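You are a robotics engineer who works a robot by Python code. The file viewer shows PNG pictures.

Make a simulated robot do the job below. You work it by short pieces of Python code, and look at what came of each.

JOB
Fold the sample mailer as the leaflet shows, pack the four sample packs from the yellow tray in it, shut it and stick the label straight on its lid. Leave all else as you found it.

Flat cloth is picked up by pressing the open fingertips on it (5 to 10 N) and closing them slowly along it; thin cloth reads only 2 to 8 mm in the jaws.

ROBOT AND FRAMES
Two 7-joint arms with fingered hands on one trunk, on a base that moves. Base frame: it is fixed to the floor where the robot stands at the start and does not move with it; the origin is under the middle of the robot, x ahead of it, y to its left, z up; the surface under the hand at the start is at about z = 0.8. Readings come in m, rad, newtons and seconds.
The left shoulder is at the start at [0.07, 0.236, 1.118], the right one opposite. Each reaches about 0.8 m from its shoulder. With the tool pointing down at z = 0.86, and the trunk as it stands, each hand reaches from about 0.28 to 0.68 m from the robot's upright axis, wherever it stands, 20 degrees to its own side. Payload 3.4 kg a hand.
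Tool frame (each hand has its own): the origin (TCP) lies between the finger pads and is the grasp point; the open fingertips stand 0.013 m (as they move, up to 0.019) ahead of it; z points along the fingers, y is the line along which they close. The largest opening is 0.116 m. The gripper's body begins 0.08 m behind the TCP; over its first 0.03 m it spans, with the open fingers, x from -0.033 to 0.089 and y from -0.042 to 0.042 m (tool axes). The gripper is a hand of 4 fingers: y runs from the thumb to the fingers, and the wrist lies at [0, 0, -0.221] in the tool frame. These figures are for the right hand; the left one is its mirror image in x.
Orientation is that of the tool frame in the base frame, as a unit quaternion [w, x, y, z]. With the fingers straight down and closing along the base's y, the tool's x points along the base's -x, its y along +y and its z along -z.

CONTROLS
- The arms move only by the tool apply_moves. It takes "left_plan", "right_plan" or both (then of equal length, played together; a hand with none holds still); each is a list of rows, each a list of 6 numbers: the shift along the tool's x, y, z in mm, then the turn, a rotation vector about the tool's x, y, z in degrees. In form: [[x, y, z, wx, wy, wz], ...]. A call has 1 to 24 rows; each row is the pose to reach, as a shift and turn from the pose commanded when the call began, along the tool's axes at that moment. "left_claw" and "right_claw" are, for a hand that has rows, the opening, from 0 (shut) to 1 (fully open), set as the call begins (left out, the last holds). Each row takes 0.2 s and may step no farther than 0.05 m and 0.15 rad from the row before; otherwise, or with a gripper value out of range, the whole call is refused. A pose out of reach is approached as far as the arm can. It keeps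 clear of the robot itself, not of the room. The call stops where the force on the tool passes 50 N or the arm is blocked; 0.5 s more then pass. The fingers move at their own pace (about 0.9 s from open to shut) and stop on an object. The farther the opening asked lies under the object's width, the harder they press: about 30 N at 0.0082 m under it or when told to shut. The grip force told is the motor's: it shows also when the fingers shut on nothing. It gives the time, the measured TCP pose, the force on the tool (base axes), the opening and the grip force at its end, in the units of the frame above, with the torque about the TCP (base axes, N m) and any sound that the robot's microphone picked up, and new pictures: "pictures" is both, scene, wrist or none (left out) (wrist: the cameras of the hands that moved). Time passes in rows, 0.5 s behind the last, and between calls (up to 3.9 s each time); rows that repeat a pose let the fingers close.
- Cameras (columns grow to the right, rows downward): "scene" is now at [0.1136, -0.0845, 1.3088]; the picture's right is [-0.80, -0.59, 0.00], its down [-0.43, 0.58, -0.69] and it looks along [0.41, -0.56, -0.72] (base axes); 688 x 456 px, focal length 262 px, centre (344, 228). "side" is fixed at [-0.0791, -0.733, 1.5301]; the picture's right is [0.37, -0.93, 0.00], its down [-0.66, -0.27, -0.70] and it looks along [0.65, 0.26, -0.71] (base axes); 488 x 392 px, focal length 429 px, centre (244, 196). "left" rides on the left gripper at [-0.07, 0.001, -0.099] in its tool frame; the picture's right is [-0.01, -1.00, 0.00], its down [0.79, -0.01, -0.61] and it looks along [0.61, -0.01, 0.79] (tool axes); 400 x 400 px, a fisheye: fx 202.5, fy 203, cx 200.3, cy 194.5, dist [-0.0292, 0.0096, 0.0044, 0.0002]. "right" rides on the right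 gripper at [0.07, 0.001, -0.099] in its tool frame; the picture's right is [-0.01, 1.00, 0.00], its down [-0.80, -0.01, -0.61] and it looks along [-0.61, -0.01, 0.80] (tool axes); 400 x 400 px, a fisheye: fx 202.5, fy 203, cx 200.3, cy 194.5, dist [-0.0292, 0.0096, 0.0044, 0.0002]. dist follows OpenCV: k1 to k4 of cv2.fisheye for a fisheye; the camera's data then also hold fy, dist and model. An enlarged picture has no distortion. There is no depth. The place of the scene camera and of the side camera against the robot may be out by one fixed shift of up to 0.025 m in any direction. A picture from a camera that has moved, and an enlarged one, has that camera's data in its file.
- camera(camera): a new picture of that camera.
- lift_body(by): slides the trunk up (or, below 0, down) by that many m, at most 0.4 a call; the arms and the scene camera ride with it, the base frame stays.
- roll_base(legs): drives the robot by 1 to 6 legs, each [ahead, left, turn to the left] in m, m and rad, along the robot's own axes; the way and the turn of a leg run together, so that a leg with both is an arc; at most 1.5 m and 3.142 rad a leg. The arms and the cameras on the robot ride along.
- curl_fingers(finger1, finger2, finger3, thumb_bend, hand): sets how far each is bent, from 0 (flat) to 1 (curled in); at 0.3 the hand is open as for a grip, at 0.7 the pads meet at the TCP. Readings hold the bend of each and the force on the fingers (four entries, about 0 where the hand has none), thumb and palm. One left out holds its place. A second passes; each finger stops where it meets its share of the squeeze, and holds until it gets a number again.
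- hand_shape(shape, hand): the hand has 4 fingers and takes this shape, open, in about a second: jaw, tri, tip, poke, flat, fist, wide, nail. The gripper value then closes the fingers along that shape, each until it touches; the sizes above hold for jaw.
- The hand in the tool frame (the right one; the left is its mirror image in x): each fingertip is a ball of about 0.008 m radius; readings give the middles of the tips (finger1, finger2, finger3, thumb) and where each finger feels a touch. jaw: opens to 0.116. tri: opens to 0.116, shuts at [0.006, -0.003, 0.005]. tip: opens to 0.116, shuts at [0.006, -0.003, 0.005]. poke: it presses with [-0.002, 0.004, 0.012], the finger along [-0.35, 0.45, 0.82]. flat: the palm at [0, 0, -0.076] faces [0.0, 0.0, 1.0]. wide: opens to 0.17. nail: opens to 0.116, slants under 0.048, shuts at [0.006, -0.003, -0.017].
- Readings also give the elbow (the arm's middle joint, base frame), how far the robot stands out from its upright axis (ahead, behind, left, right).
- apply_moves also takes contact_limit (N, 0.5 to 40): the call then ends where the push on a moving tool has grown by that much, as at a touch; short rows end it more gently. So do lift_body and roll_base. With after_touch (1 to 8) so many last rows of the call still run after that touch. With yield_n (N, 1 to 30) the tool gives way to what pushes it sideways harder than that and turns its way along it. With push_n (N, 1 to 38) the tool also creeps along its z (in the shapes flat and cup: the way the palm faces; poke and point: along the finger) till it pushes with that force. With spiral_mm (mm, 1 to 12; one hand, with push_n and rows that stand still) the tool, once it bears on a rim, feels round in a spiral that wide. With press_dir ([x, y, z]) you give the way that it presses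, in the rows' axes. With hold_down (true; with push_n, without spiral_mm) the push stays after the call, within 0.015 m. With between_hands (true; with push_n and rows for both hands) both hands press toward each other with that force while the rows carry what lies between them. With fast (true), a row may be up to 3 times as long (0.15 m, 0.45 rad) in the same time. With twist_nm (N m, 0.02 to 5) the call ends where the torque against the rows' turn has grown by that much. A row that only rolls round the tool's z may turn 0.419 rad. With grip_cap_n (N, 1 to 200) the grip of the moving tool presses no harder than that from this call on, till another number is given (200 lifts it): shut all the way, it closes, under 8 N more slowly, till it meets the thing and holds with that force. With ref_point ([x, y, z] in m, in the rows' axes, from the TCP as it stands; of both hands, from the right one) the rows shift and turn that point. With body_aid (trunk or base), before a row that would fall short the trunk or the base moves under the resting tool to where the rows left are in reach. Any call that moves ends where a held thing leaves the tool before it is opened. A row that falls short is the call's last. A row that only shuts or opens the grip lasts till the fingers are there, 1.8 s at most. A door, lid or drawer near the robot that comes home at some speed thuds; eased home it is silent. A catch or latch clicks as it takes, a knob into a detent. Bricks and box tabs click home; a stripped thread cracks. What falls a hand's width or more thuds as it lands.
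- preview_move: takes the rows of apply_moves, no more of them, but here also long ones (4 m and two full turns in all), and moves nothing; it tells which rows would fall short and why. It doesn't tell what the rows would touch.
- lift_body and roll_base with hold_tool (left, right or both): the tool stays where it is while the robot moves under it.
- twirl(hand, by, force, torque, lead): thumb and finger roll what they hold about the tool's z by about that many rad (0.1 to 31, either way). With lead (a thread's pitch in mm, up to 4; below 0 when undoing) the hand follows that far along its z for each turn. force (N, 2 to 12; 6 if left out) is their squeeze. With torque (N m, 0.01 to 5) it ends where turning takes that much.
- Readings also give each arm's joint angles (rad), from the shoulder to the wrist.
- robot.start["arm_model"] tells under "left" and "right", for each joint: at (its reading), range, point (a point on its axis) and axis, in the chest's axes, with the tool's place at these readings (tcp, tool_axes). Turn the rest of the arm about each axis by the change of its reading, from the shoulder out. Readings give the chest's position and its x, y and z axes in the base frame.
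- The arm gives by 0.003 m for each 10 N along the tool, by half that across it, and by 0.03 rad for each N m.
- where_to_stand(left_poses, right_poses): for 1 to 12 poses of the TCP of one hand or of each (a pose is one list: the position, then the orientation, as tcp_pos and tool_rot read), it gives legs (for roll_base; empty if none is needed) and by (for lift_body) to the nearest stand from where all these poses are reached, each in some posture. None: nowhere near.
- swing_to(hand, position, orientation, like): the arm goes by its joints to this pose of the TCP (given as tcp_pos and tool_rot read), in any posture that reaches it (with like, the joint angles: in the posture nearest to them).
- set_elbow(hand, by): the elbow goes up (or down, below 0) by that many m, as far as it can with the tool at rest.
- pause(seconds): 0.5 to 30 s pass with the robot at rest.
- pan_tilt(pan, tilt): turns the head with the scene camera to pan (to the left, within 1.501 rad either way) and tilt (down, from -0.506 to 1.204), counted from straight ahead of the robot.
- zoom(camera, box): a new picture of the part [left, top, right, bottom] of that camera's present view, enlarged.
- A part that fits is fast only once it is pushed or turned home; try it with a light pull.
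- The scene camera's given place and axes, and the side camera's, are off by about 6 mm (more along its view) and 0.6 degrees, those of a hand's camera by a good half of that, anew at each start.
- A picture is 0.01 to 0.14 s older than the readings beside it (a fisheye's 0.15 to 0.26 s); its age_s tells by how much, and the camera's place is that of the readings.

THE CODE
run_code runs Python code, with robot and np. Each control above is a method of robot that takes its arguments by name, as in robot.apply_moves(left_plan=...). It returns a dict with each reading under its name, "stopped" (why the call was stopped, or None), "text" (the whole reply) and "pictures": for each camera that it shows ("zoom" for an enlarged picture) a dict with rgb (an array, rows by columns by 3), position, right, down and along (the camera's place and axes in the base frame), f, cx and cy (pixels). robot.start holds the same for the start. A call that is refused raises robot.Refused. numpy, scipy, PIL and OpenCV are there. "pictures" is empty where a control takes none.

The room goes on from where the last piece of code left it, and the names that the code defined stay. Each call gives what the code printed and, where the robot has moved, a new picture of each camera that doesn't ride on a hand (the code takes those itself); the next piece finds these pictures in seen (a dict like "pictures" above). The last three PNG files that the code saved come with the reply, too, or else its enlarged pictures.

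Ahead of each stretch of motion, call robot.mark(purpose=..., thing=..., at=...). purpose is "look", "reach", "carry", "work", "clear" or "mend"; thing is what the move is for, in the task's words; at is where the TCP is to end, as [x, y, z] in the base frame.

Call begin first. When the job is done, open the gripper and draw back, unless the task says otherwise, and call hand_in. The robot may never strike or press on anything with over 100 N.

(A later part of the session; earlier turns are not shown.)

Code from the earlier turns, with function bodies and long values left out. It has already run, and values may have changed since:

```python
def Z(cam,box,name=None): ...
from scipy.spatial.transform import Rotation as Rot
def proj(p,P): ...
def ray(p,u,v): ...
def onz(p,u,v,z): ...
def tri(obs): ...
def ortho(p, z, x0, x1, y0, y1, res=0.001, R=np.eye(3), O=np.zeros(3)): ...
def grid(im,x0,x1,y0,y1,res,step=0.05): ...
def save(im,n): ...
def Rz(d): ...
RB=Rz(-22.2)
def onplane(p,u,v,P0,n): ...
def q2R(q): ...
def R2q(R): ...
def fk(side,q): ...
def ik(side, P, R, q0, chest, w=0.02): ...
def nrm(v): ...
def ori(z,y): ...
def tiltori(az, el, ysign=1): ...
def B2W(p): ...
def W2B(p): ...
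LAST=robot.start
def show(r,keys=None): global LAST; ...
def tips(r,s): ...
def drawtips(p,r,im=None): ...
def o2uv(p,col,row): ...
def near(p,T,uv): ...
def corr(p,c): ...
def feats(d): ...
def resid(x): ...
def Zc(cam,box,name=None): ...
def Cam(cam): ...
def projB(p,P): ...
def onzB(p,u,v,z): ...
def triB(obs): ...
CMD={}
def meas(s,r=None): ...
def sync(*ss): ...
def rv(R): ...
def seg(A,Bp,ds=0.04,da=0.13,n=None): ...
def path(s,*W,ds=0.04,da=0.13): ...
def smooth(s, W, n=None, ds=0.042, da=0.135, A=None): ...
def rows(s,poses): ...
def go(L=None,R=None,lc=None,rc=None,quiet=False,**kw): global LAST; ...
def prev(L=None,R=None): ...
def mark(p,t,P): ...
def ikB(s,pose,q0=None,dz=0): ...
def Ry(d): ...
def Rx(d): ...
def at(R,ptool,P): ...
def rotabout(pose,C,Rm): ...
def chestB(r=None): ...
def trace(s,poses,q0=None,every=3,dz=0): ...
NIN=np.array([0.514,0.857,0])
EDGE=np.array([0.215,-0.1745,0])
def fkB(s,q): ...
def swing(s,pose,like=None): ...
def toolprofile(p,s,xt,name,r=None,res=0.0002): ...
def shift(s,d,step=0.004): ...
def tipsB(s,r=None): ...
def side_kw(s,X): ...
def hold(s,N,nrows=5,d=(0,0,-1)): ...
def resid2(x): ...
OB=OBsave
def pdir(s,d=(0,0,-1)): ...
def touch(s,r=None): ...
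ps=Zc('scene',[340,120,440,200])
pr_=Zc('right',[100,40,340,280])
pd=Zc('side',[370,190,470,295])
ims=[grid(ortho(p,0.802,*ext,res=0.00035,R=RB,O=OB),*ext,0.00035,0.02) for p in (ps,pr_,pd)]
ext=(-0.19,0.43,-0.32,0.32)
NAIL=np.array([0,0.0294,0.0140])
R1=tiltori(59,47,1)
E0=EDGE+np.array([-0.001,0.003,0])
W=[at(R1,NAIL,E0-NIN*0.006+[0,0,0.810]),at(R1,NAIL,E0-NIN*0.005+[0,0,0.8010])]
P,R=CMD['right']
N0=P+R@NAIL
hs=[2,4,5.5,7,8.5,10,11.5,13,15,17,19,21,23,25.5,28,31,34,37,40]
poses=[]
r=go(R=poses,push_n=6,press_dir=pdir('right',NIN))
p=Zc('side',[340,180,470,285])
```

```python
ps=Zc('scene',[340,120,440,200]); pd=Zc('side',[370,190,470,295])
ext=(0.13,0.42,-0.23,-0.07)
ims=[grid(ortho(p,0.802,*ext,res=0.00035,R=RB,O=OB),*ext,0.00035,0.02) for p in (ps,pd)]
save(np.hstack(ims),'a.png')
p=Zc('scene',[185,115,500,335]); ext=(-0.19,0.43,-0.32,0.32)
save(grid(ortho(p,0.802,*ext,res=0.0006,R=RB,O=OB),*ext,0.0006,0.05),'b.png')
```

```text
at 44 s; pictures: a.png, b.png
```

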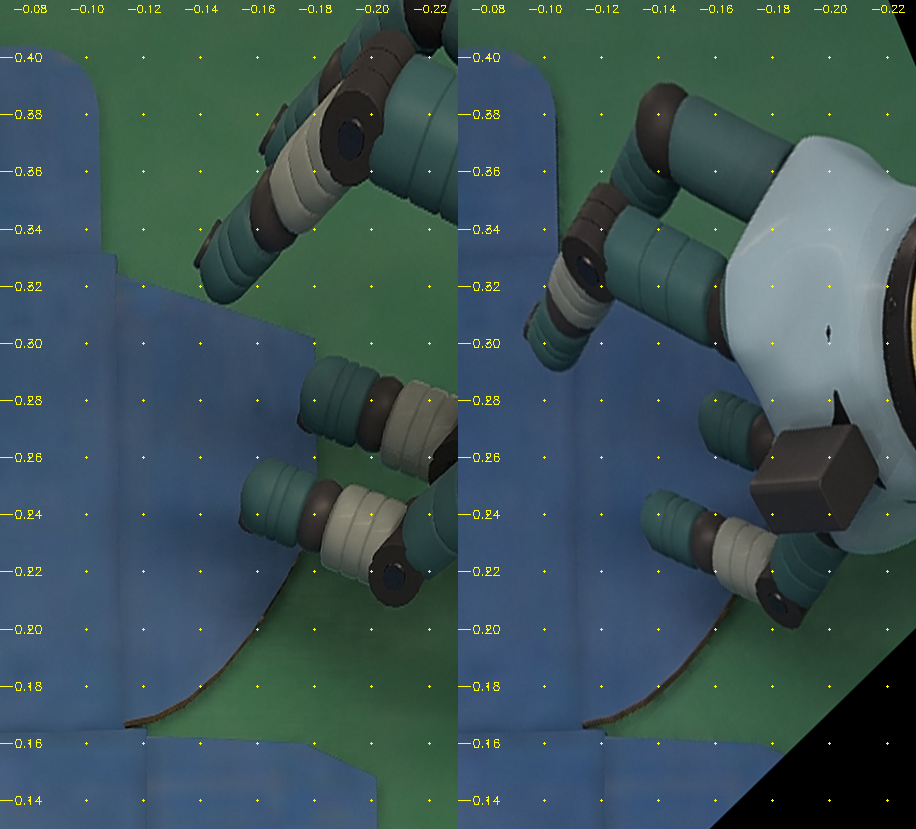

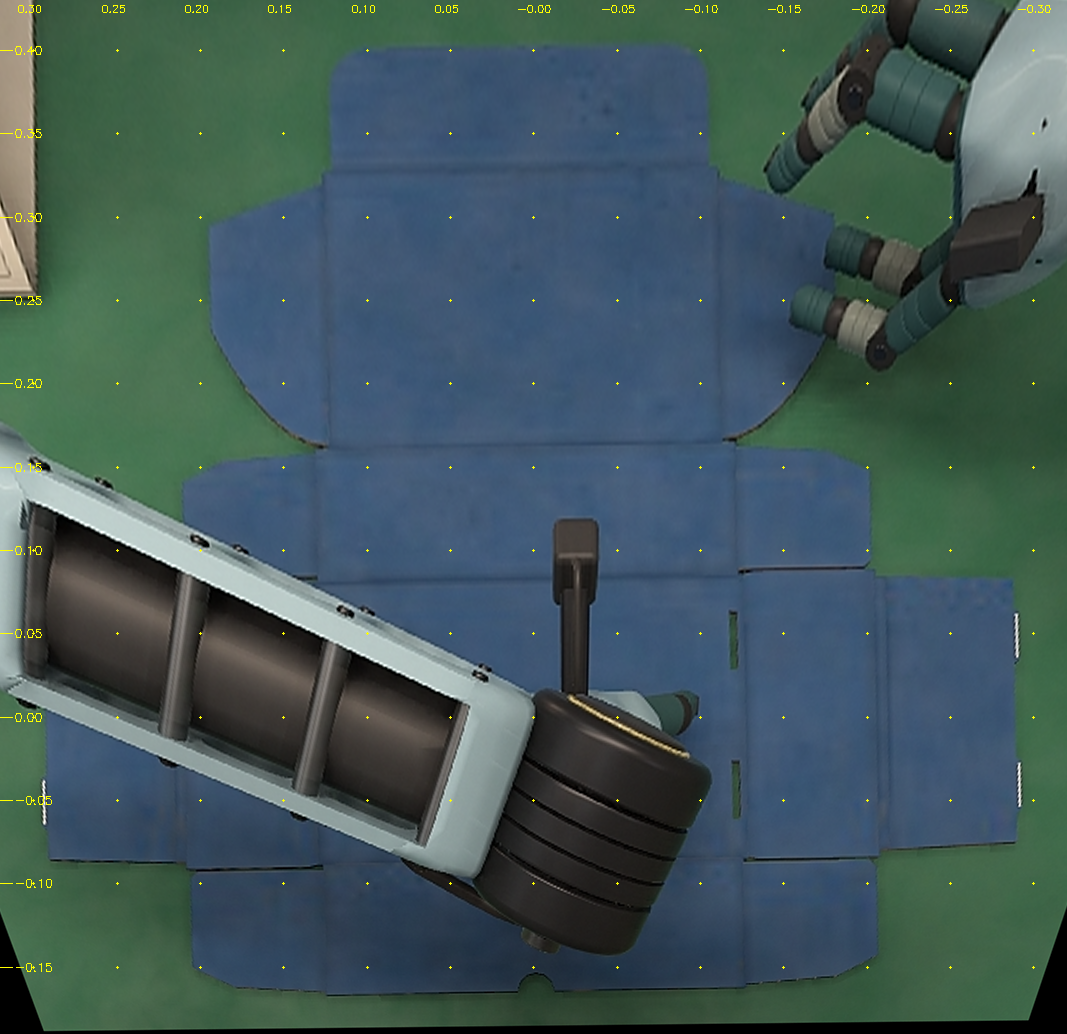

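```python
NA=np.array([0.019,0.0294,0.0140])
def azv(d): return np.array([np.cos(np.radians(d)),np.sin(np.radians(d)),0])
def Rax(ax,d): return Rot.from_rotvec(nrm(ax)*np.radians(d)).as_matrix()
def rpose(A,psi,roll,el):
    R=Rax(azv(60+psi),-roll)@tiltori(60+psi,el,1); return at(R,NA,A)
print(rpose([0,0,0],0,10,47)[1][:,0])
NIN=azv(61)
def Fb(s): return RB.T@np.array(LAST[s+'_contact_force'])
def st_(s='right'):
    T=tipsB(s); print('F',np.round(Fb(s),1),'ff',LAST[s+'_finger forces'][:4],'tips',np.round(T[0],4),np.round(T[1],4),'nail',np.round(meas(s)[0]+meas(s)[1]@NA,4))
A=np.array([0.2342,-0.1787,0.799])-NIN*0.006
mark('mend','lid side flap edge (get the nails under it)',rpose(A,9,0,47)[0])
r=go(R=smooth('right',[rpose(A-NIN*0.004+[0,0,0.012],9,0,47),rpose(A,9,0,47)],ds=0.008,da=0.06),quiet=True); st_()
A=A+NIN*0.008
r=go(R=path('right',rpose(A,9,0,47),ds=0.002),quiet=True); st_(); touch('right')
```

```text
[ 0.85286853 -0.49240388  0.17364818]
F [ 0.5 -1.   4. ] ff [1.8, 1.5, 0.0, 0.0] tips [ 0.2282 -0.1865  0.8092] [ 0.1932 -0.1725  0.809 ] nail [ 0.2308 -0.1818  0.8006]
F [-1.6 -2.7  6.2] ff [4.9, 2.2, 0.0, 0.1] tips [ 0.2325 -0.1838  0.8087] [ 0.1972 -0.1691  0.8092] nail [ 0.235  -0.1782  0.8016]
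right 0 rel tool [-1.3  0.6  8. ] rel B [ 0.6  5.1 -6.3] abs [ 0.2331 -0.1787  0.8024] N 4.9
right 1 rel tool [1.  3.3 9.5] rel B [ 2.4  3.4 -9.2] abs [ 0.1996 -0.1658  0.8   ] N 2.2
at 48 s; pictures: scene, side
```

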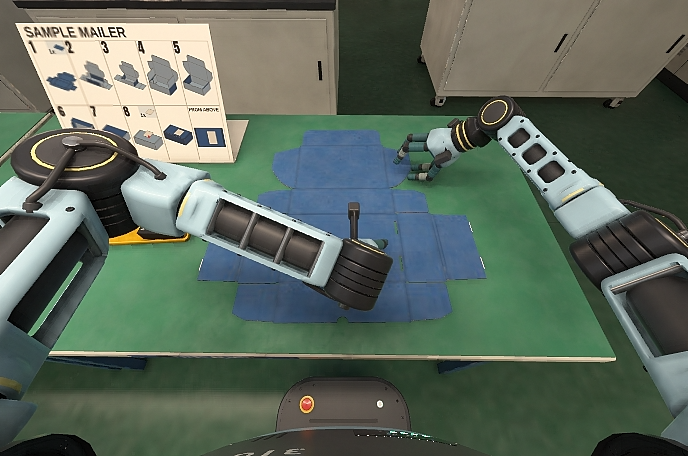

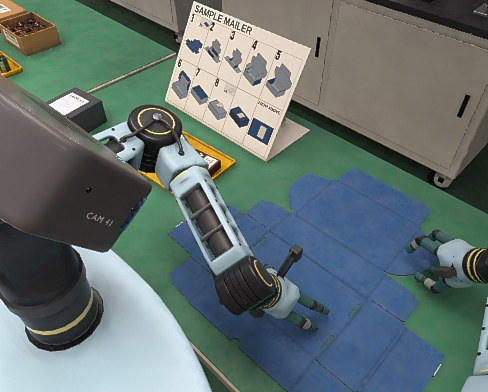

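```python
mark('work','lid side flap edge (lift it)',CMD['right'][0]+[0,0,0.008])
A=A+NIN*0.0015
def step(A,psi,roll,el):
    r=go(R=path('right',rpose(A,psi,roll,el),ds=0.002,da=0.04),quiet=True); st_(); touch('right'); return Fb('right')
for z in (0.8015,0.804,0.8065,0.809,0.8115,0.814):
    A[2]=z; roll=np.degrees(np.arcsin(max(0,z-0.8015)/0.038))
    F=step(A,9,roll,46); fin=-F@NIN
    if fin<1.2 and LAST['right_finger forces'][0]<0.5: print('lost at',z); break
    A=A+NIN*np.clip((4.5-fin)*0.0006+0.0004,-0.001,0.002)
p=Zc('scene',[375,140,450,190]); save(drawtips(p,LAST),'a.png')
p=Zc('right',[170,90,330,250]); save(p['rgb'],'b.png')
p=Zc('side',[385,240,455,296]); save(p['rgb'],'c.png')
```

```text
F [-3.1 -3.2  3.1] ff [5.1, 0.4, 0.0, 0.0] tips [ 0.2325 -0.1824  0.8084] [ 0.1976 -0.1694  0.8073] nail [ 0.2353 -0.1763  0.8018]
right 0 rel tool [0.  1.6 7.3] rel B [ 1.4  3.6 -6.4] abs [ 0.2339 -0.1788  0.802 ] N 5.1
right 1 rel tool [0.7 2.6 9. ] rel B [ 2.2  3.8 -8.3] abs [ 0.1998 -0.1656  0.799 ] N 0.4
F [-1.3 -4.5  0.3] ff [5.2, 0.0, 0.0, 0.1] tips [ 0.2326 -0.1815  0.8093] [ 0.1972 -0.1664  0.8088] nail [ 0.2356 -0.1749  0.8043]
right 0 rel tool [0.8 1.3 6.8] rel B [ 2.5  3.1 -5.7] abs [ 0.2351 -0.1784  0.8035] N 5.2
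F [-1.3 -5.4  0.8] ff [6.3, 0.8, 0.0, 0.0] tips [ 0.2322 -0.1833  0.8122] [ 0.1978 -0.1679  0.8075] nail [ 0.2359 -0.1766  0.8051]
right 0 rel tool [1.5 2.6 9.7] rel B [ 4.2  3.5 -8.5] abs [ 0.2364 -0.1798  0.8036] N 6.3
right 1 rel tool [-3.8  1.3  9.1] rel B [-0.7  6.  -7.9] abs [ 0.1972 -0.1619  0.7996] N 0.8
F [-1.6 -6.6  1.8] ff [7.2, 1.7, 0.1, 0.1] tips [ 0.2316 -0.1823  0.8141] [ 0.1972 -0.169   0.8076] nail [ 0.2352 -0.1772  0.8075]
right 0 rel tool [1.  0.7 8.4] rel B [ 4.1  4.1 -6.2] abs [ 0.2356 -0.1782  0.8079] N 7.2
right 1 rel tool [-4.2  1.   9. ] rel B [-0.5  6.1 -7.9] abs [ 0.1967 -0.1629  0.7998] N 1.7
F [-1.7 -5.8  0.1] ff [5.8, 1.5, 0.0, 0.0] tips [ 0.2318 -0.1815  0.8194] [ 0.199  -0.1672  0.809 ] nail [ 0.2362 -0.1775  0.8113]
right 0 rel tool [1.9 1.3 8.5] rel B [ 5.3  3.2 -6.3] abs [ 0.237  -0.1783  0.8131] N 5.8
right 1 rel tool [-4.9  3.3  9.2] rel B [-0.7  4.5 -9.9] abs [ 0.1983 -0.1627  0.7991] N 1.5
F [-0.5 -3.   2.4] ff [4.4, 2.3, 0.1, 0.0] tips [ 0.2299 -0.1813  0.8222] [ 0.1973 -0.1683  0.809 ] nail [ 0.2348 -0.1774  0.8143]
right 0 rel tool [1.3 1.8 8.5] rel B [ 5.1  3.  -6.5] abs [ 0.2349 -0.1784  0.8157] N 4.4
right 1 rel tool [-4.3  1.6  8.8] rel B [ 0.3  5.2 -8.5] abs [ 0.1976 -0.1631  0.8005] N 2.3
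at 54 s; pictures: scene, side, a.png, b.png, c.png
```

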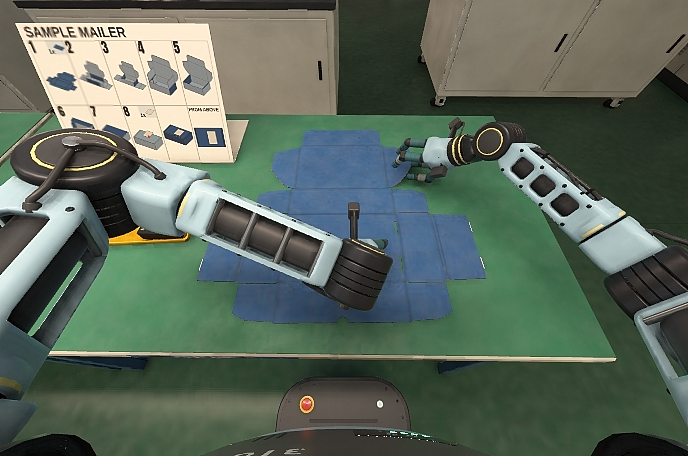

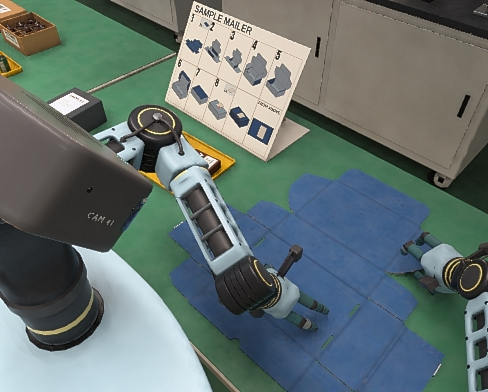

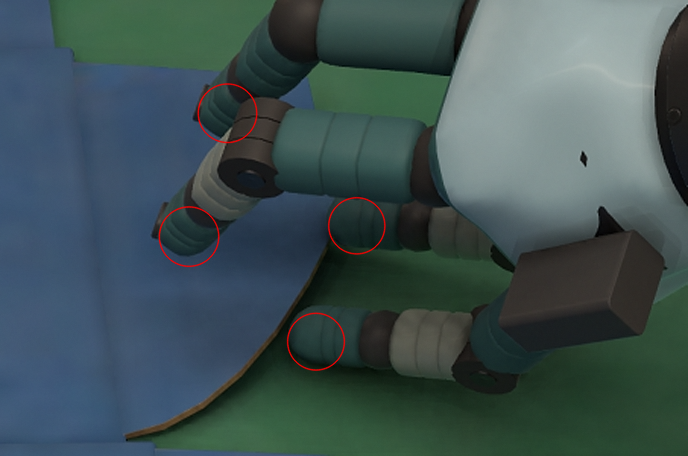

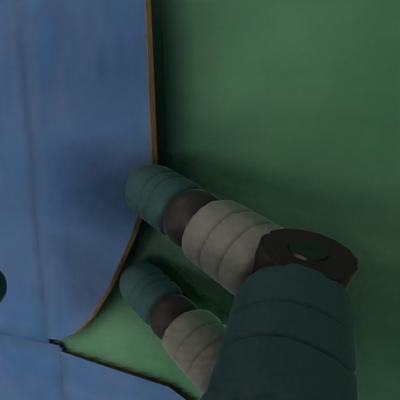

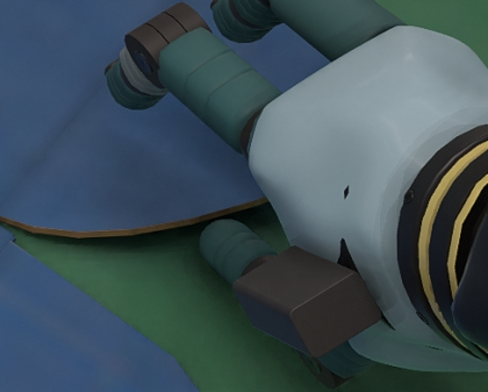

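```python
print(A)
A=A+NIN*0.0008
for z,psi in ((0.817,4),(0.820,-3)):
    A[2]=z; roll=np.degrees(np.arcsin(max(0,z-0.8022)/0.038))
    F=step(A,psi,roll,46); fin=-F@NIN
    if fin<1.2 and LAST['right_finger forces'][0]<0.5: print('lost at',z); break
    A=A+NIN*np.clip((4.5-fin)*0.0005+0.001,-0.001,0.002)
p=Zc('scene',[375,140,450,190]); save(drawtips(p,LAST),'a.png')
p=Zc('right',[170,90,330,250]); save(p['rgb'],'b.png')
p=Zc('side',[385,240,455,296]); save(p['rgb'],'c.png')
```

```text
[ 0.23631525 -0.17488399  0.814     ]
F [-3.5 -4.2  4.5] ff [3.8, 5.0, 0.0, 0.0] tips [ 0.2312 -0.1808  0.8246] [ 0.1987 -0.1658  0.8103] nail [ 0.236  -0.1765  0.8177]
right 0 rel tool [-5.7  2.8 10.3] rel B [  0.8   5.3 -10.9] abs [ 0.232  -0.1755  0.8137] N 3.8
right 1 rel tool [-3.1  1.5  9.7] rel B [ 2.7  4.9 -8.6] abs [ 0.2014 -0.1609  0.8017] N 5.0
OFF right [-0.0028 -0.0031  0.0023] [ 0.011  0.004 -0.002]
F [-7.3 -7.7  6.6] ff [0.0, 15.3, 0.1, 0.0] tips [ 0.228  -0.1793  0.8288] [ 0.1995 -0.1635  0.8094] nail [ 0.2339 -0.1769  0.8222]
right 1 rel tool [-1.1 -1.4  6.1] rel B [ 3.4  4.  -3.6] abs [ 0.2029 -0.1595  0.8058] N 15.3
at 56 s; pictures: scene, side, a.png, b.png, c.png
```

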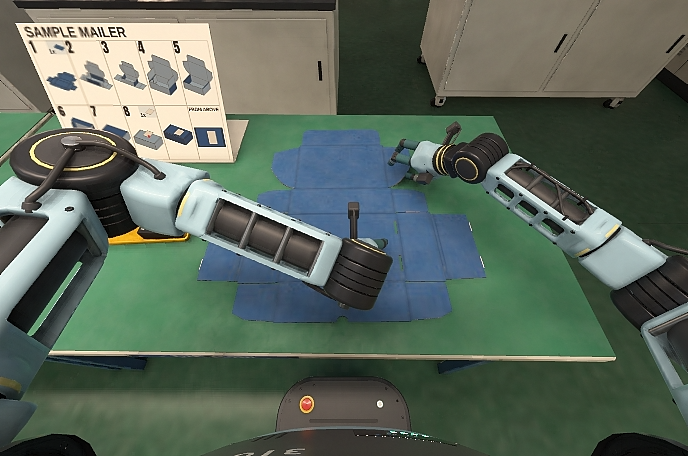

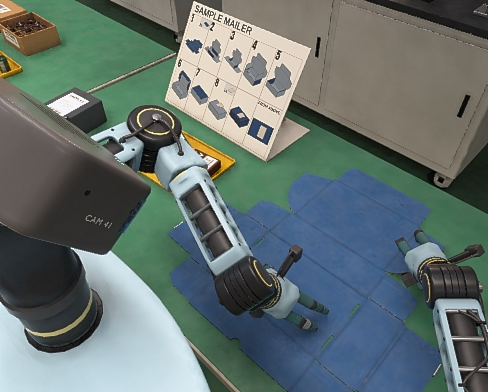

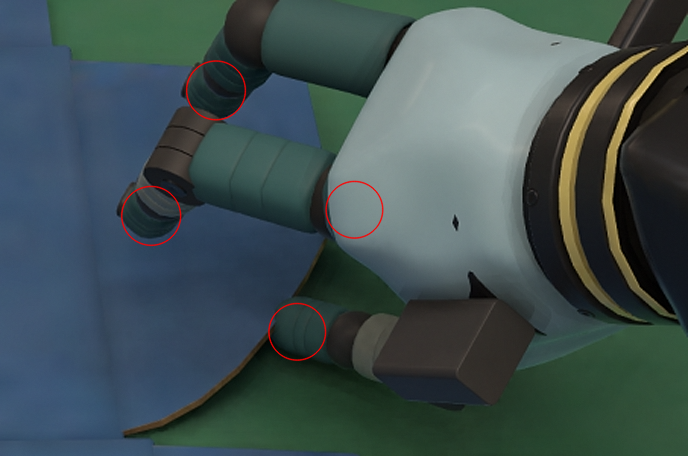

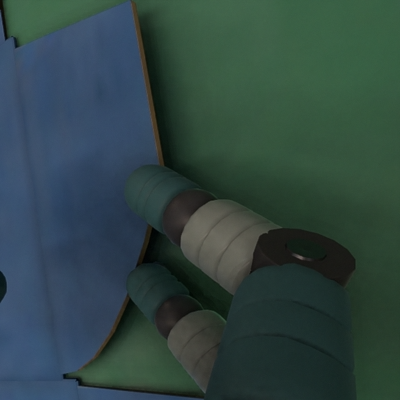

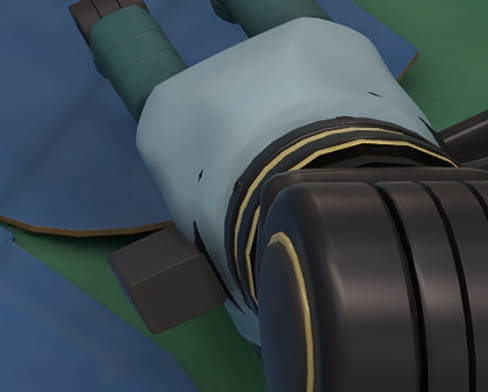

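```python
NB=np.array([-0.019,0.028,0.0046]); NAc=np.array([0.019,0.028,0.0046])
def bpose(Bp,psi,roll,el,pt=None):
    R=Rax(azv(60+psi),-roll)@tiltori(60+psi,el,1); return at(R,NB if pt is None else pt,Bp)
Bp=CMD['right'][0]+CMD['right'][1]@NB; print(Bp)
NB_IN=azv(53)
Bp=Bp-NB_IN*0.002
def stepb(Bp,psi,roll,el,pt=None):
    r=go(R=path('right',bpose(Bp,psi,roll,el,pt),ds=0.003,da=0.06),quiet=True); st_(); touch('right'); return Fb('right')
for z,psi,roll in ((0.814,-12,16),(0.820,-14,-4)):
    Bp[2]=z
    F=stepb(Bp,psi,roll,44); fin=-F@NB_IN
    if fin<1.0 and LAST['right_finger forces'][1]<0.5: print('lost at',z); break
    Bp=Bp+NB_IN*np.clip((5-fin)*0.0005+0.0015,-0.001,0.003)
p=Zc('scene',[360,130,450,190]); save(drawtips(p,LAST),'a.png')
p=Zc('right',[140,70,340,270]); save(p['rgb'],'b.png')
p=Zc('side',[375,225,465,297]); save(p['rgb'],'c.png')
```

```text
[ 0.20277384 -0.15806341  0.80903331]
F [-3.6 -5.2 -1.2] ff [0.1, 5.9, 0.1, 0.1] tips [ 0.2269 -0.1856  0.8226] [ 0.1989 -0.1634  0.8099] nail [ 0.2322 -0.1831  0.8156]
right 1 rel tool [ 0.  -4.5  4.7] rel B [ 4.4  4.8 -0.1] abs [ 0.2033 -0.1586  0.8099] N 5.9
F [-4.3 -5.5 -0.3] ff [0.1, 6.5, 0.0, 0.1] tips [ 0.2282 -0.1873  0.8159] [ 0.2009 -0.1607  0.8197] nail [ 0.2318 -0.1832  0.8086]
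right 1 rel tool [-0.4 -1.4  5.3] rel B [ 2.9  3.8 -2.7] abs [ 0.2038 -0.1569  0.8171] N 6.5
at 60 s; pictures: scene, side, a.png, b.png, c.png
```

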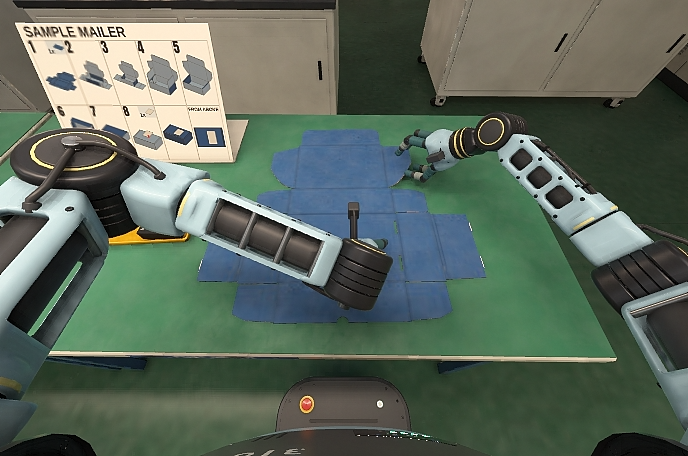

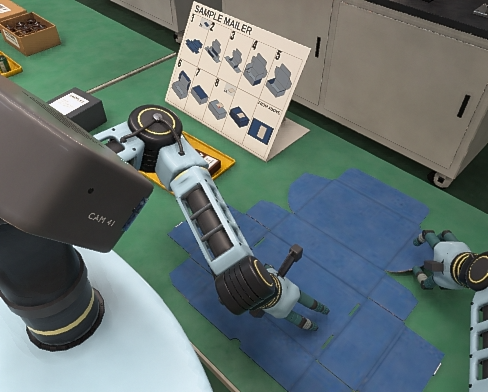

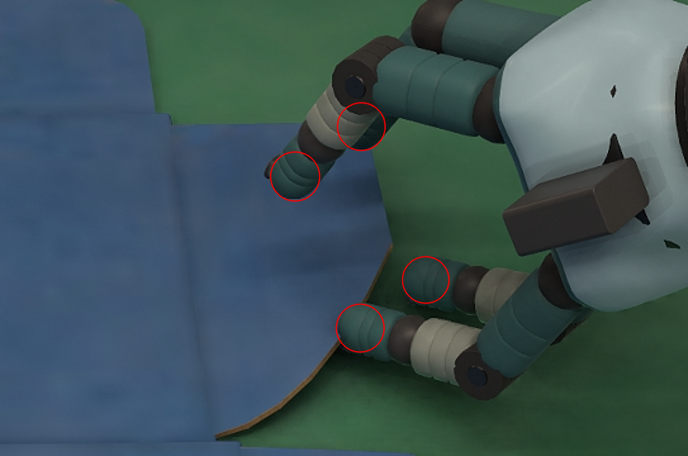

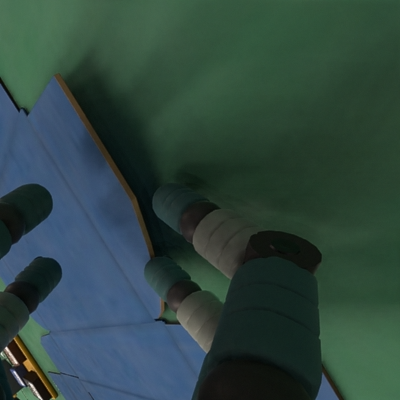

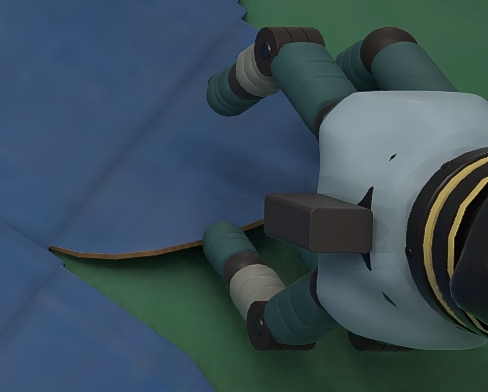

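```python
ps=Zc('scene',[360,130,450,190]); pr_=Zc('right',[140,70,340,270]); pd=Zc('side',[375,225,465,297])
print('corner',triB([(ps,391,246),(pr_,133,197)]))
print('root',triB([(ps,216,436),(pd,50,247)]))
print('root3',triB([(ps,216,436),(pd,50,247),(pr_,160,318)]))
print('lidcorner',triB([(ps,171,125),(pr_,27,112)]))
print(Bp)
```

```text
corner (array([ 0.2366, -0.1758,  0.8218]), [array([1.7, 3.7]), array([-3.2, -0.6])])
root (array([ 0.1674, -0.1121,  0.8027]), [array([0. , 0.5]), array([ 0.2, -0.4])])
root3 (array([ 0.1656, -0.1134,  0.8024]), [array([4. , 5.2]), array([0.4, 4.7]), array([-6.1, -1.1])])
lidcorner (array([ 0.3233, -0.1085,  0.8013]), [array([0.3, 5.5]), array([-3.2, -1. ])])
[ 0.20235966 -0.15861305  0.82      ]
at 60 s; pictures: 134_zoom.png, 135_zoom.png, 136_zoom.png
```

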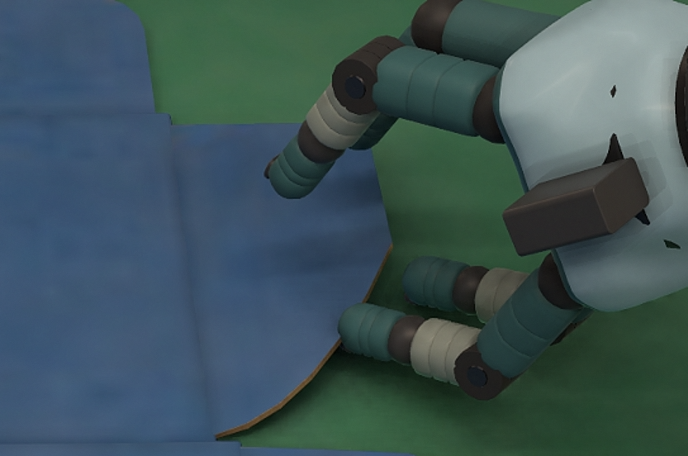

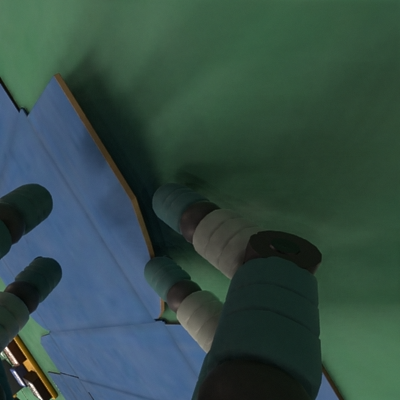

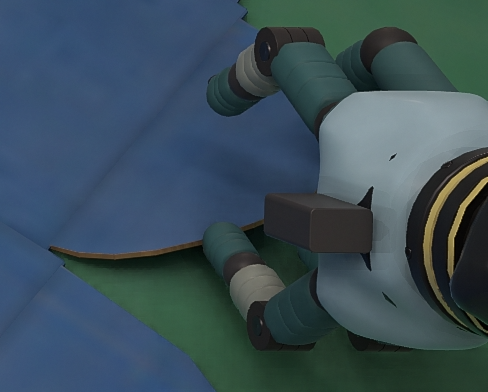

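```python
Bp[2]=0.8235; Bp=Bp+NB_IN*0.0015
T=bpose(Bp,8,-20,44); print(np.round(T[0]+T[1]@NAc,4))
pl_=path('right',bpose(Bp-[0,0.001,0.001],-10,-19,44),T,ds=0.003,da=0.07)
r=prev(R=pl_)
print(ikB('right',T))
```

```text
[ 0.2364 -0.1708  0.8105]
right hand would fall short: row 9 (row 9: the arm is stretched; short by 0.003 m and 0.087 rad; no clear posture reaches the last pose from here; it does with the base 0.1 m ahead and 0.0 to the left; it does with the tool turned by [0.0, -0.367, -0.384] rad about the base axes; with body_aid the robot looks for a place from which the rows are in reach)
right fingertips at the last pose, as now bent (base frame): [[0.547, -0.888, 0.809], [0.522, -0.864, 0.823], [0.558, -0.846, 0.86], [0.585, -0.87, 0.847]]
(array([ 1.25284175,  0.21331383, -0.69418558,  0.21218985,  1.58745279,
       -1.39217363,  1.92624895]), np.float64(0.003599581522091082), np.float64(0.07866568213784514), array([-0.09283844, -0.27703265,  1.05379037]))
at 60 s; pictures: scene, side
```

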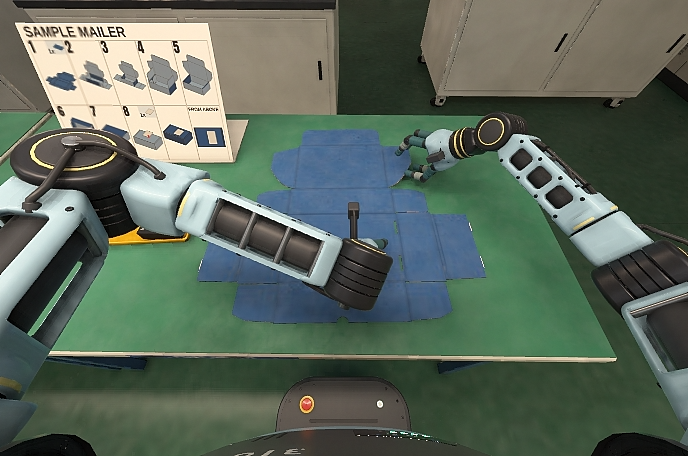

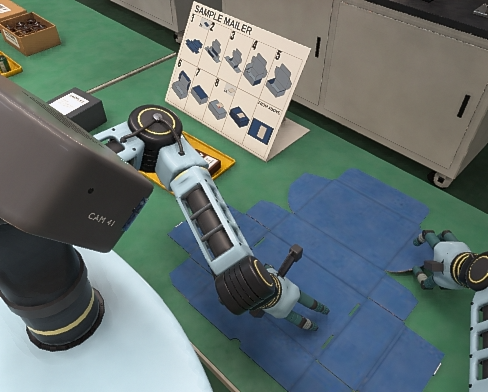

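```python
c,Ac=chestB(); sh=c+Ac@np.array([0.0674,-0.234,0.0007])
for psi in (-4,0,4,8):
  for roll in (-16,-20):
    for el in (30,37,44,55):
        T=bpose(Bp,psi,roll,el); w=T[0]-0.221*T[1][:,2]; Aa=T[0]+T[1]@NAc; pip=T[0]+T[1]@[0.019,0.051,-0.036]
        print(psi,roll,el,'dist',round(np.linalg.norm(w-sh),3),'A',np.round(Aa,4),'pipz',round(pip[2],3),'curl dir',np.round(-T[1][:,1],2))
```

```text
-4 -16 30 dist 0.542 A [ 0.2335 -0.1778  0.813 ] pipz 0.813 curl dir [0.48 0.28 0.83]
-4 -16 37 dist 0.548 A [ 0.2335 -0.1778  0.813 ] pipz 0.819 curl dir [0.52 0.38 0.77]
-4 -16 44 dist 0.557 A [ 0.2335 -0.1778  0.813 ] pipz 0.824 curl dir [0.55 0.47 0.69]
-4 -16 55 dist 0.574 A [ 0.2335 -0.1778  0.813 ] pipz 0.832 curl dir [0.59 0.59 0.55]
-4 -20 30 dist 0.551 A [ 0.2329 -0.1774  0.8105] pipz 0.811 curl dir [0.53 0.25 0.81]
-4 -20 37 dist 0.558 A [ 0.2329 -0.1774  0.8105] pipz 0.816 curl dir [0.56 0.35 0.75]
-4 -20 44 dist 0.568 A [ 0.2329 -0.1774  0.8105] pipz 0.821 curl dir [0.59 0.44 0.68]
-4 -20 55 dist 0.587 A [ 0.2329 -0.1774  0.8105] pipz 0.829 curl dir [0.62 0.57 0.54]
0 -16 30 dist 0.555 A [ 0.2349 -0.1757  0.813 ] pipz 0.813 curl dir [0.46 0.31 0.83]
0 -16 37 dist 0.56 A [ 0.2349 -0.1757  0.813 ] pipz 0.819 curl dir [0.49 0.41 0.77]
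0 -16 44 dist 0.568 A [ 0.2349 -0.1757  0.813 ] pipz 0.824 curl dir [0.52 0.5  0.69]
0 -16 55 dist 0.583 A [ 0.2349 -0.1757  0.813 ] pipz 0.832 curl dir [0.55 0.63 0.55]
0 -20 30 dist 0.564 A [ 0.2342 -0.1753  0.8105] pipz 0.811 curl dir [0.51 0.28 0.81]
0 -20 37 dist 0.57 A [ 0.2342 -0.1753  0.8105] pipz 0.816 curl dir [0.54 0.38 0.75]
0 -20 44 dist 0.579 A [ 0.2342 -0.1753  0.8105] pipz 0.821 curl dir [0.56 0.48 0.68]
0 -20 55 dist 0.596 A [ 0.2342 -0.1753  0.8105] pipz 0.829 curl dir [0.58 0.61 0.54]
4 -16 30 dist 0.567 A [ 0.2361 -0.1734  0.813 ] pipz 0.813 curl dir [0.43 0.34 0.83]
4 -16 37 dist 0.572 A [ 0.2361 -0.1734  0.813 ] pipz 0.819 curl dir [0.46 0.44 0.77]
4 -16 44 dist 0.578 A [ 0.2361 -0.1734  0.813 ] pipz 0.824 curl dir [0.48 0.54 0.69]
4 -16 55 dist 0.592 A [ 0.2361 -0.1734  0.813 ] pipz 0.832 curl dir [0.5  0.67 0.55]
4 -20 30 dist 0.577 A [ 0.2354 -0.1731  0.8105] pipz 0.811 curl dir [0.49 0.32 0.81]
4 -20 37 dist 0.582 A [ 0.2354 -0.1731  0.8105] pipz 0.816 curl dir [0.51 0.42 0.75]
4 -20 44 dist 0.59 A [ 0.2354 -0.1731  0.8105] pipz 0.821 curl dir [0.53 0.52 0.68]
4 -20 55 dist 0.605 A [ 0.2354 -0.1731  0.8105] pipz 0.829 curl dir [0.54 0.65 0.54]
8 -16 30 dist 0.58 A [ 0.2371 -0.1711  0.813 ] pipz 0.813 curl dir [0.41 0.37 0.83]
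8 -16 37 dist 0.584 A [ 0.2371 -0.1711  0.813 ] pipz 0.819 curl dir [0.43 0.48 0.77]
8 -16 44 dist 0.589 A [ 0.2371 -0.1711  0.813 ] pipz 0.824 curl dir [0.44 0.57 0.69]
8 -16 55 dist 0.601 A [ 0.2371 -0.1711  0.813 ] pipz 0.832 curl dir [0.45 0.7  0.55]
8 -20 30 dist 0.589 A [ 0.2364 -0.1708  0.8105] pipz 0.811 curl dir [0.46 0.35 0.81]
8 -20 37 dist 0.594 A [ 0.2364 -0.1708  0.8105] pipz 0.816 curl dir [0.48 0.46 0.75]
8 -20 44 dist 0.601 A [ 0.2364 -0.1708  0.8105] pipz 0.821 curl dir [0.49 0.55 0.68]
8 -20 55 dist 0.614 A [ 0.2364 -0.1708  0.8105] pipz 0.829 curl dir [0.49 0.69 0.54]
at 60 s; pictures: none, as the robot has not moved
```

```python
T=bpose(Bp,0,-16,43)
pl_=path('right',bpose(Bp-[0,0.001,0.001],-10,-16,43),T,ds=0.003,da=0.07)
r=go(R=pl_,quiet=True); st_(); touch('right')
if LAST['right_finger forces'][1]>1:
    r=robot.curl_fingers(hand='right',finger1=0.67); LAST=r; st_(); touch('right'); print(r['right_bend'],r['right_fingertips'])
p=Zc('scene',[360,130,450,190]); save(drawtips(p,LAST),'a.png')
p=Zc('right',[100,50,340,290]); save(p['rgb'],'b.png')
p=Zc('side',[375,225,465,297]); save(p['rgb'],'c.png')
```

```text
F [-3.6 -6.1 -0.4] ff [0.0, 6.7, 0.0, 0.0] tips [ 0.2339 -0.1779  0.812 ] [ 0.2022 -0.1591  0.8225] nail [ 0.2351 -0.1721  0.805 ]
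right 1 rel tool [ 1.3 -0.2  5.6] rel B [ 2.3  3.5 -3.9] abs [ 0.2045 -0.1555  0.8186] N 6.7
F [-7.3 -4.  -0.5] ff [3.7, 7.8, 0.1, 0.0] tips [ 0.244  -0.1685  0.8261] [ 0.2045 -0.1583  0.8273] nail [ 0.2345 -0.1721  0.8044]
right 0 rel tool [-2.8 -4.8 -1.3] rel B [-0.1  2.8  5. ] abs [ 0.2439 -0.1658  0.8311] N 3.7
right 1 rel tool [ 1.8 -2.3  5.4] rel B [ 3.8  4.2 -2.5] abs [ 0.2082 -0.1541  0.8249] N 7.8
[0.7, 0.6, 0.56, 0.56] [[0.019, 0.0076, 0.0041], [-0.019, 0.0224, 0.003], [-0.0193, -0.0281, 0.0038], [0.0199, -0.0286, 0.0056]]
at 63 s; pictures: scene, side, a.png, b.png, c.png
```

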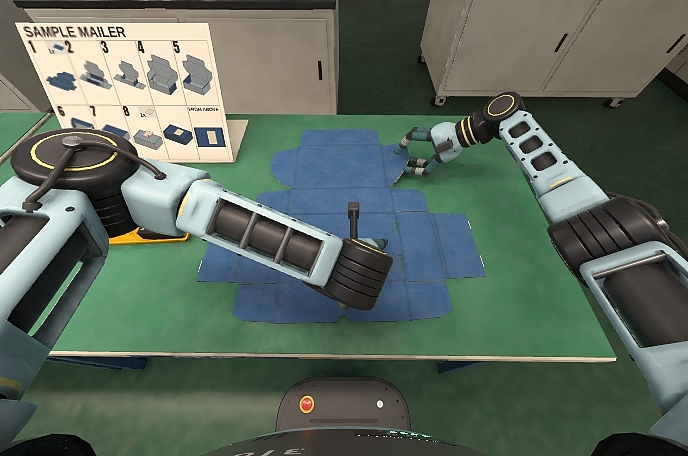

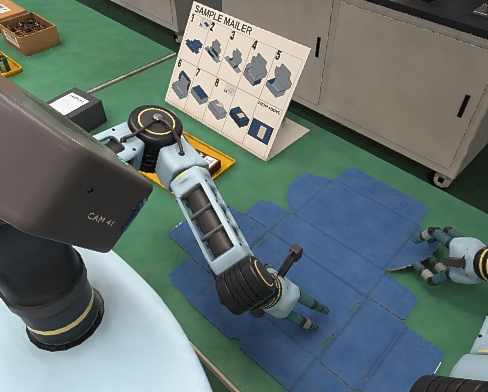

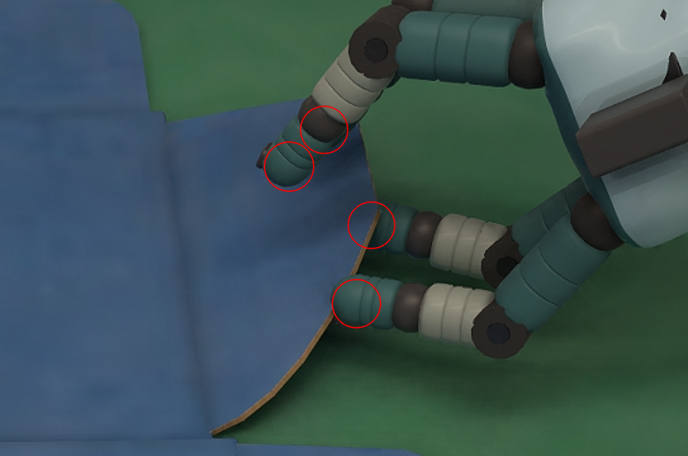

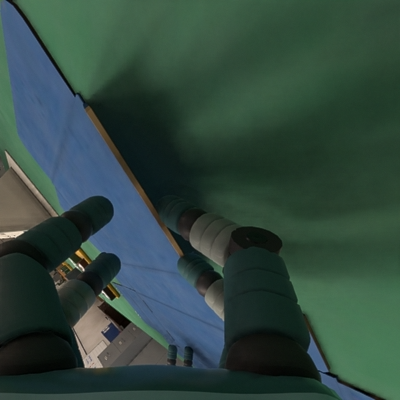

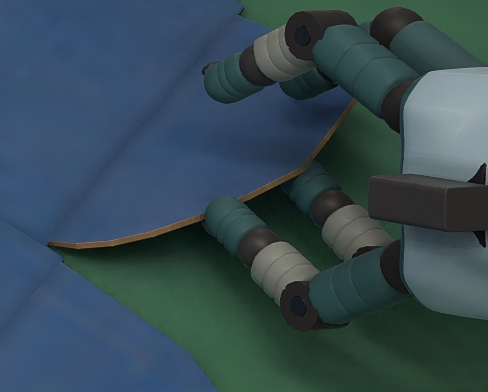

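```python
r=robot.curl_fingers(hand='right',finger2=0.49); LAST=r; st_(); touch('right'); print(r['right_bend'],r['right_fingertips'])
ps=Zc('scene',[340,120,460,200]); save(drawtips(ps,LAST),'a.png')
pr_=Zc('right',[60,20,360,320]); save(pr_['rgb'],'b.png')
pd=Zc('side',[355,190,475,286]); save(pd['rgb'],'c.png')
```

```text
F [-0.4 -0.4 -1.7] ff [1.3, 0.1, 0.0, 0.1] tips [ 0.2407 -0.1716  0.8186] [ 0.1992 -0.1633  0.8161] nail [ 0.2368 -0.1697  0.8052]
right 0 rel tool [-4.  -5.  -3.8] rel B [-1.5  1.6  7.1] abs [ 0.2392 -0.17    0.8257] N 1.3
[0.62, 0.49, 0.56, 0.56] [[0.0194, 0.0189, 0.0047], [-0.0184, 0.0381, 0.0039], [-0.0193, -0.0281, 0.0038], [0.0199, -0.0286, 0.0056]]
at 64 s; pictures: scene, side, a.png, b.png, c.png
```

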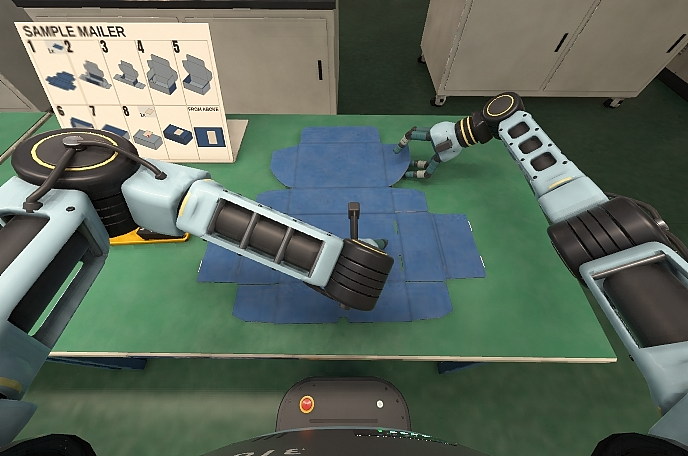

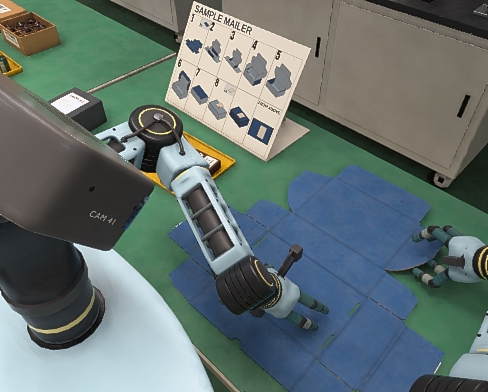

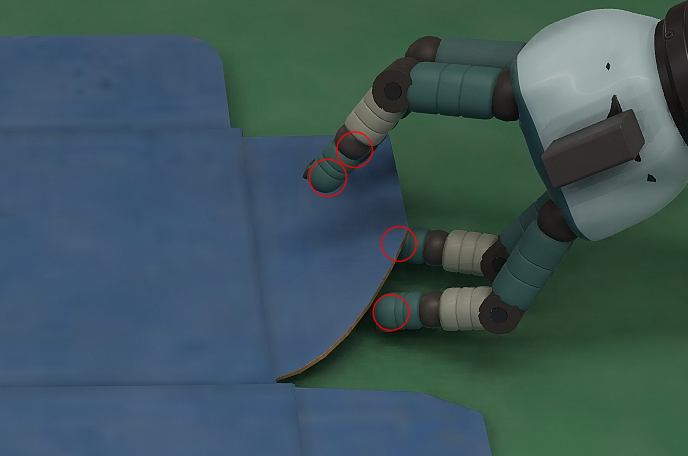

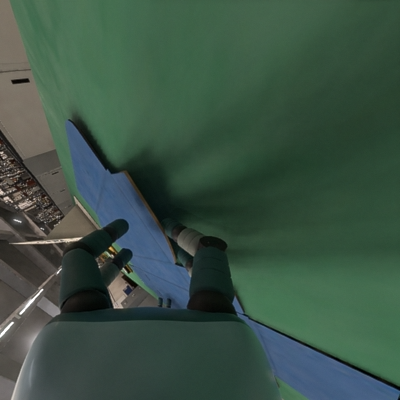

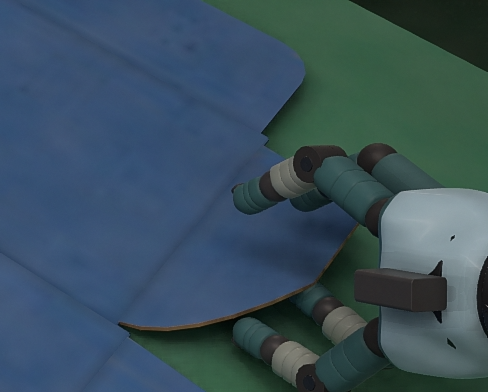

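```python
PA=np.array(LAST['right_fingertips'][0]); PBt=np.array(LAST['right_fingertips'][1])
W=[bpose([0.239,-0.163,0.8245],0,0,40,PA),bpose([0.236,-0.148,0.827],0,0,34,PA),bpose([0.232,-0.130,0.830],2,-1,28,PA)]
for w in W: print(np.round(w[0]+w[1]@PBt,4), np.round(w[0]+w[1]@[-0.019,0.053,-0.038],3),ikB('right',w)[1])
mark('work','mailer lid (get the fingers under it)',W[-1][0])
r=go(R=smooth('right',W,ds=0.005,da=0.06),quiet=True); st_(); touch('right')
ps=Zc('scene',[320,100,470,200]); save(drawtips(ps,LAST),'a.png')
pr_=Zc('right',[60,20,360,320]); save(pr_['rgb'],'b.png')
pd=Zc('side',[335,160,475,286]); save(pd['rgb'],'c.png')
```

```text
[ 0.1998 -0.1553  0.8103] [ 0.178 -0.191  0.826] 2.025869604422511e-05
[ 0.1976 -0.139   0.8115] [ 0.176 -0.176  0.823] 2.1402569965654344e-05
[ 0.1938 -0.1207  0.8141] [ 0.173 -0.159  0.821] 2.0149063346509732e-05
F [ 1.  -1.4 -2.3] ff [2.2, 0.0, 0.0, 0.0] tips [ 0.2325 -0.1287  0.8281] [ 0.1929 -0.12    0.8126] nail [ 0.2334 -0.1255  0.8145]
right 0 rel tool [-2.9 -5.3 -1.1] rel B [-1.7  2.7  5.3] abs [ 0.2308 -0.126   0.8334] N 2.2
at 67 s; pictures: scene, side, a.png, b.png, c.png
```

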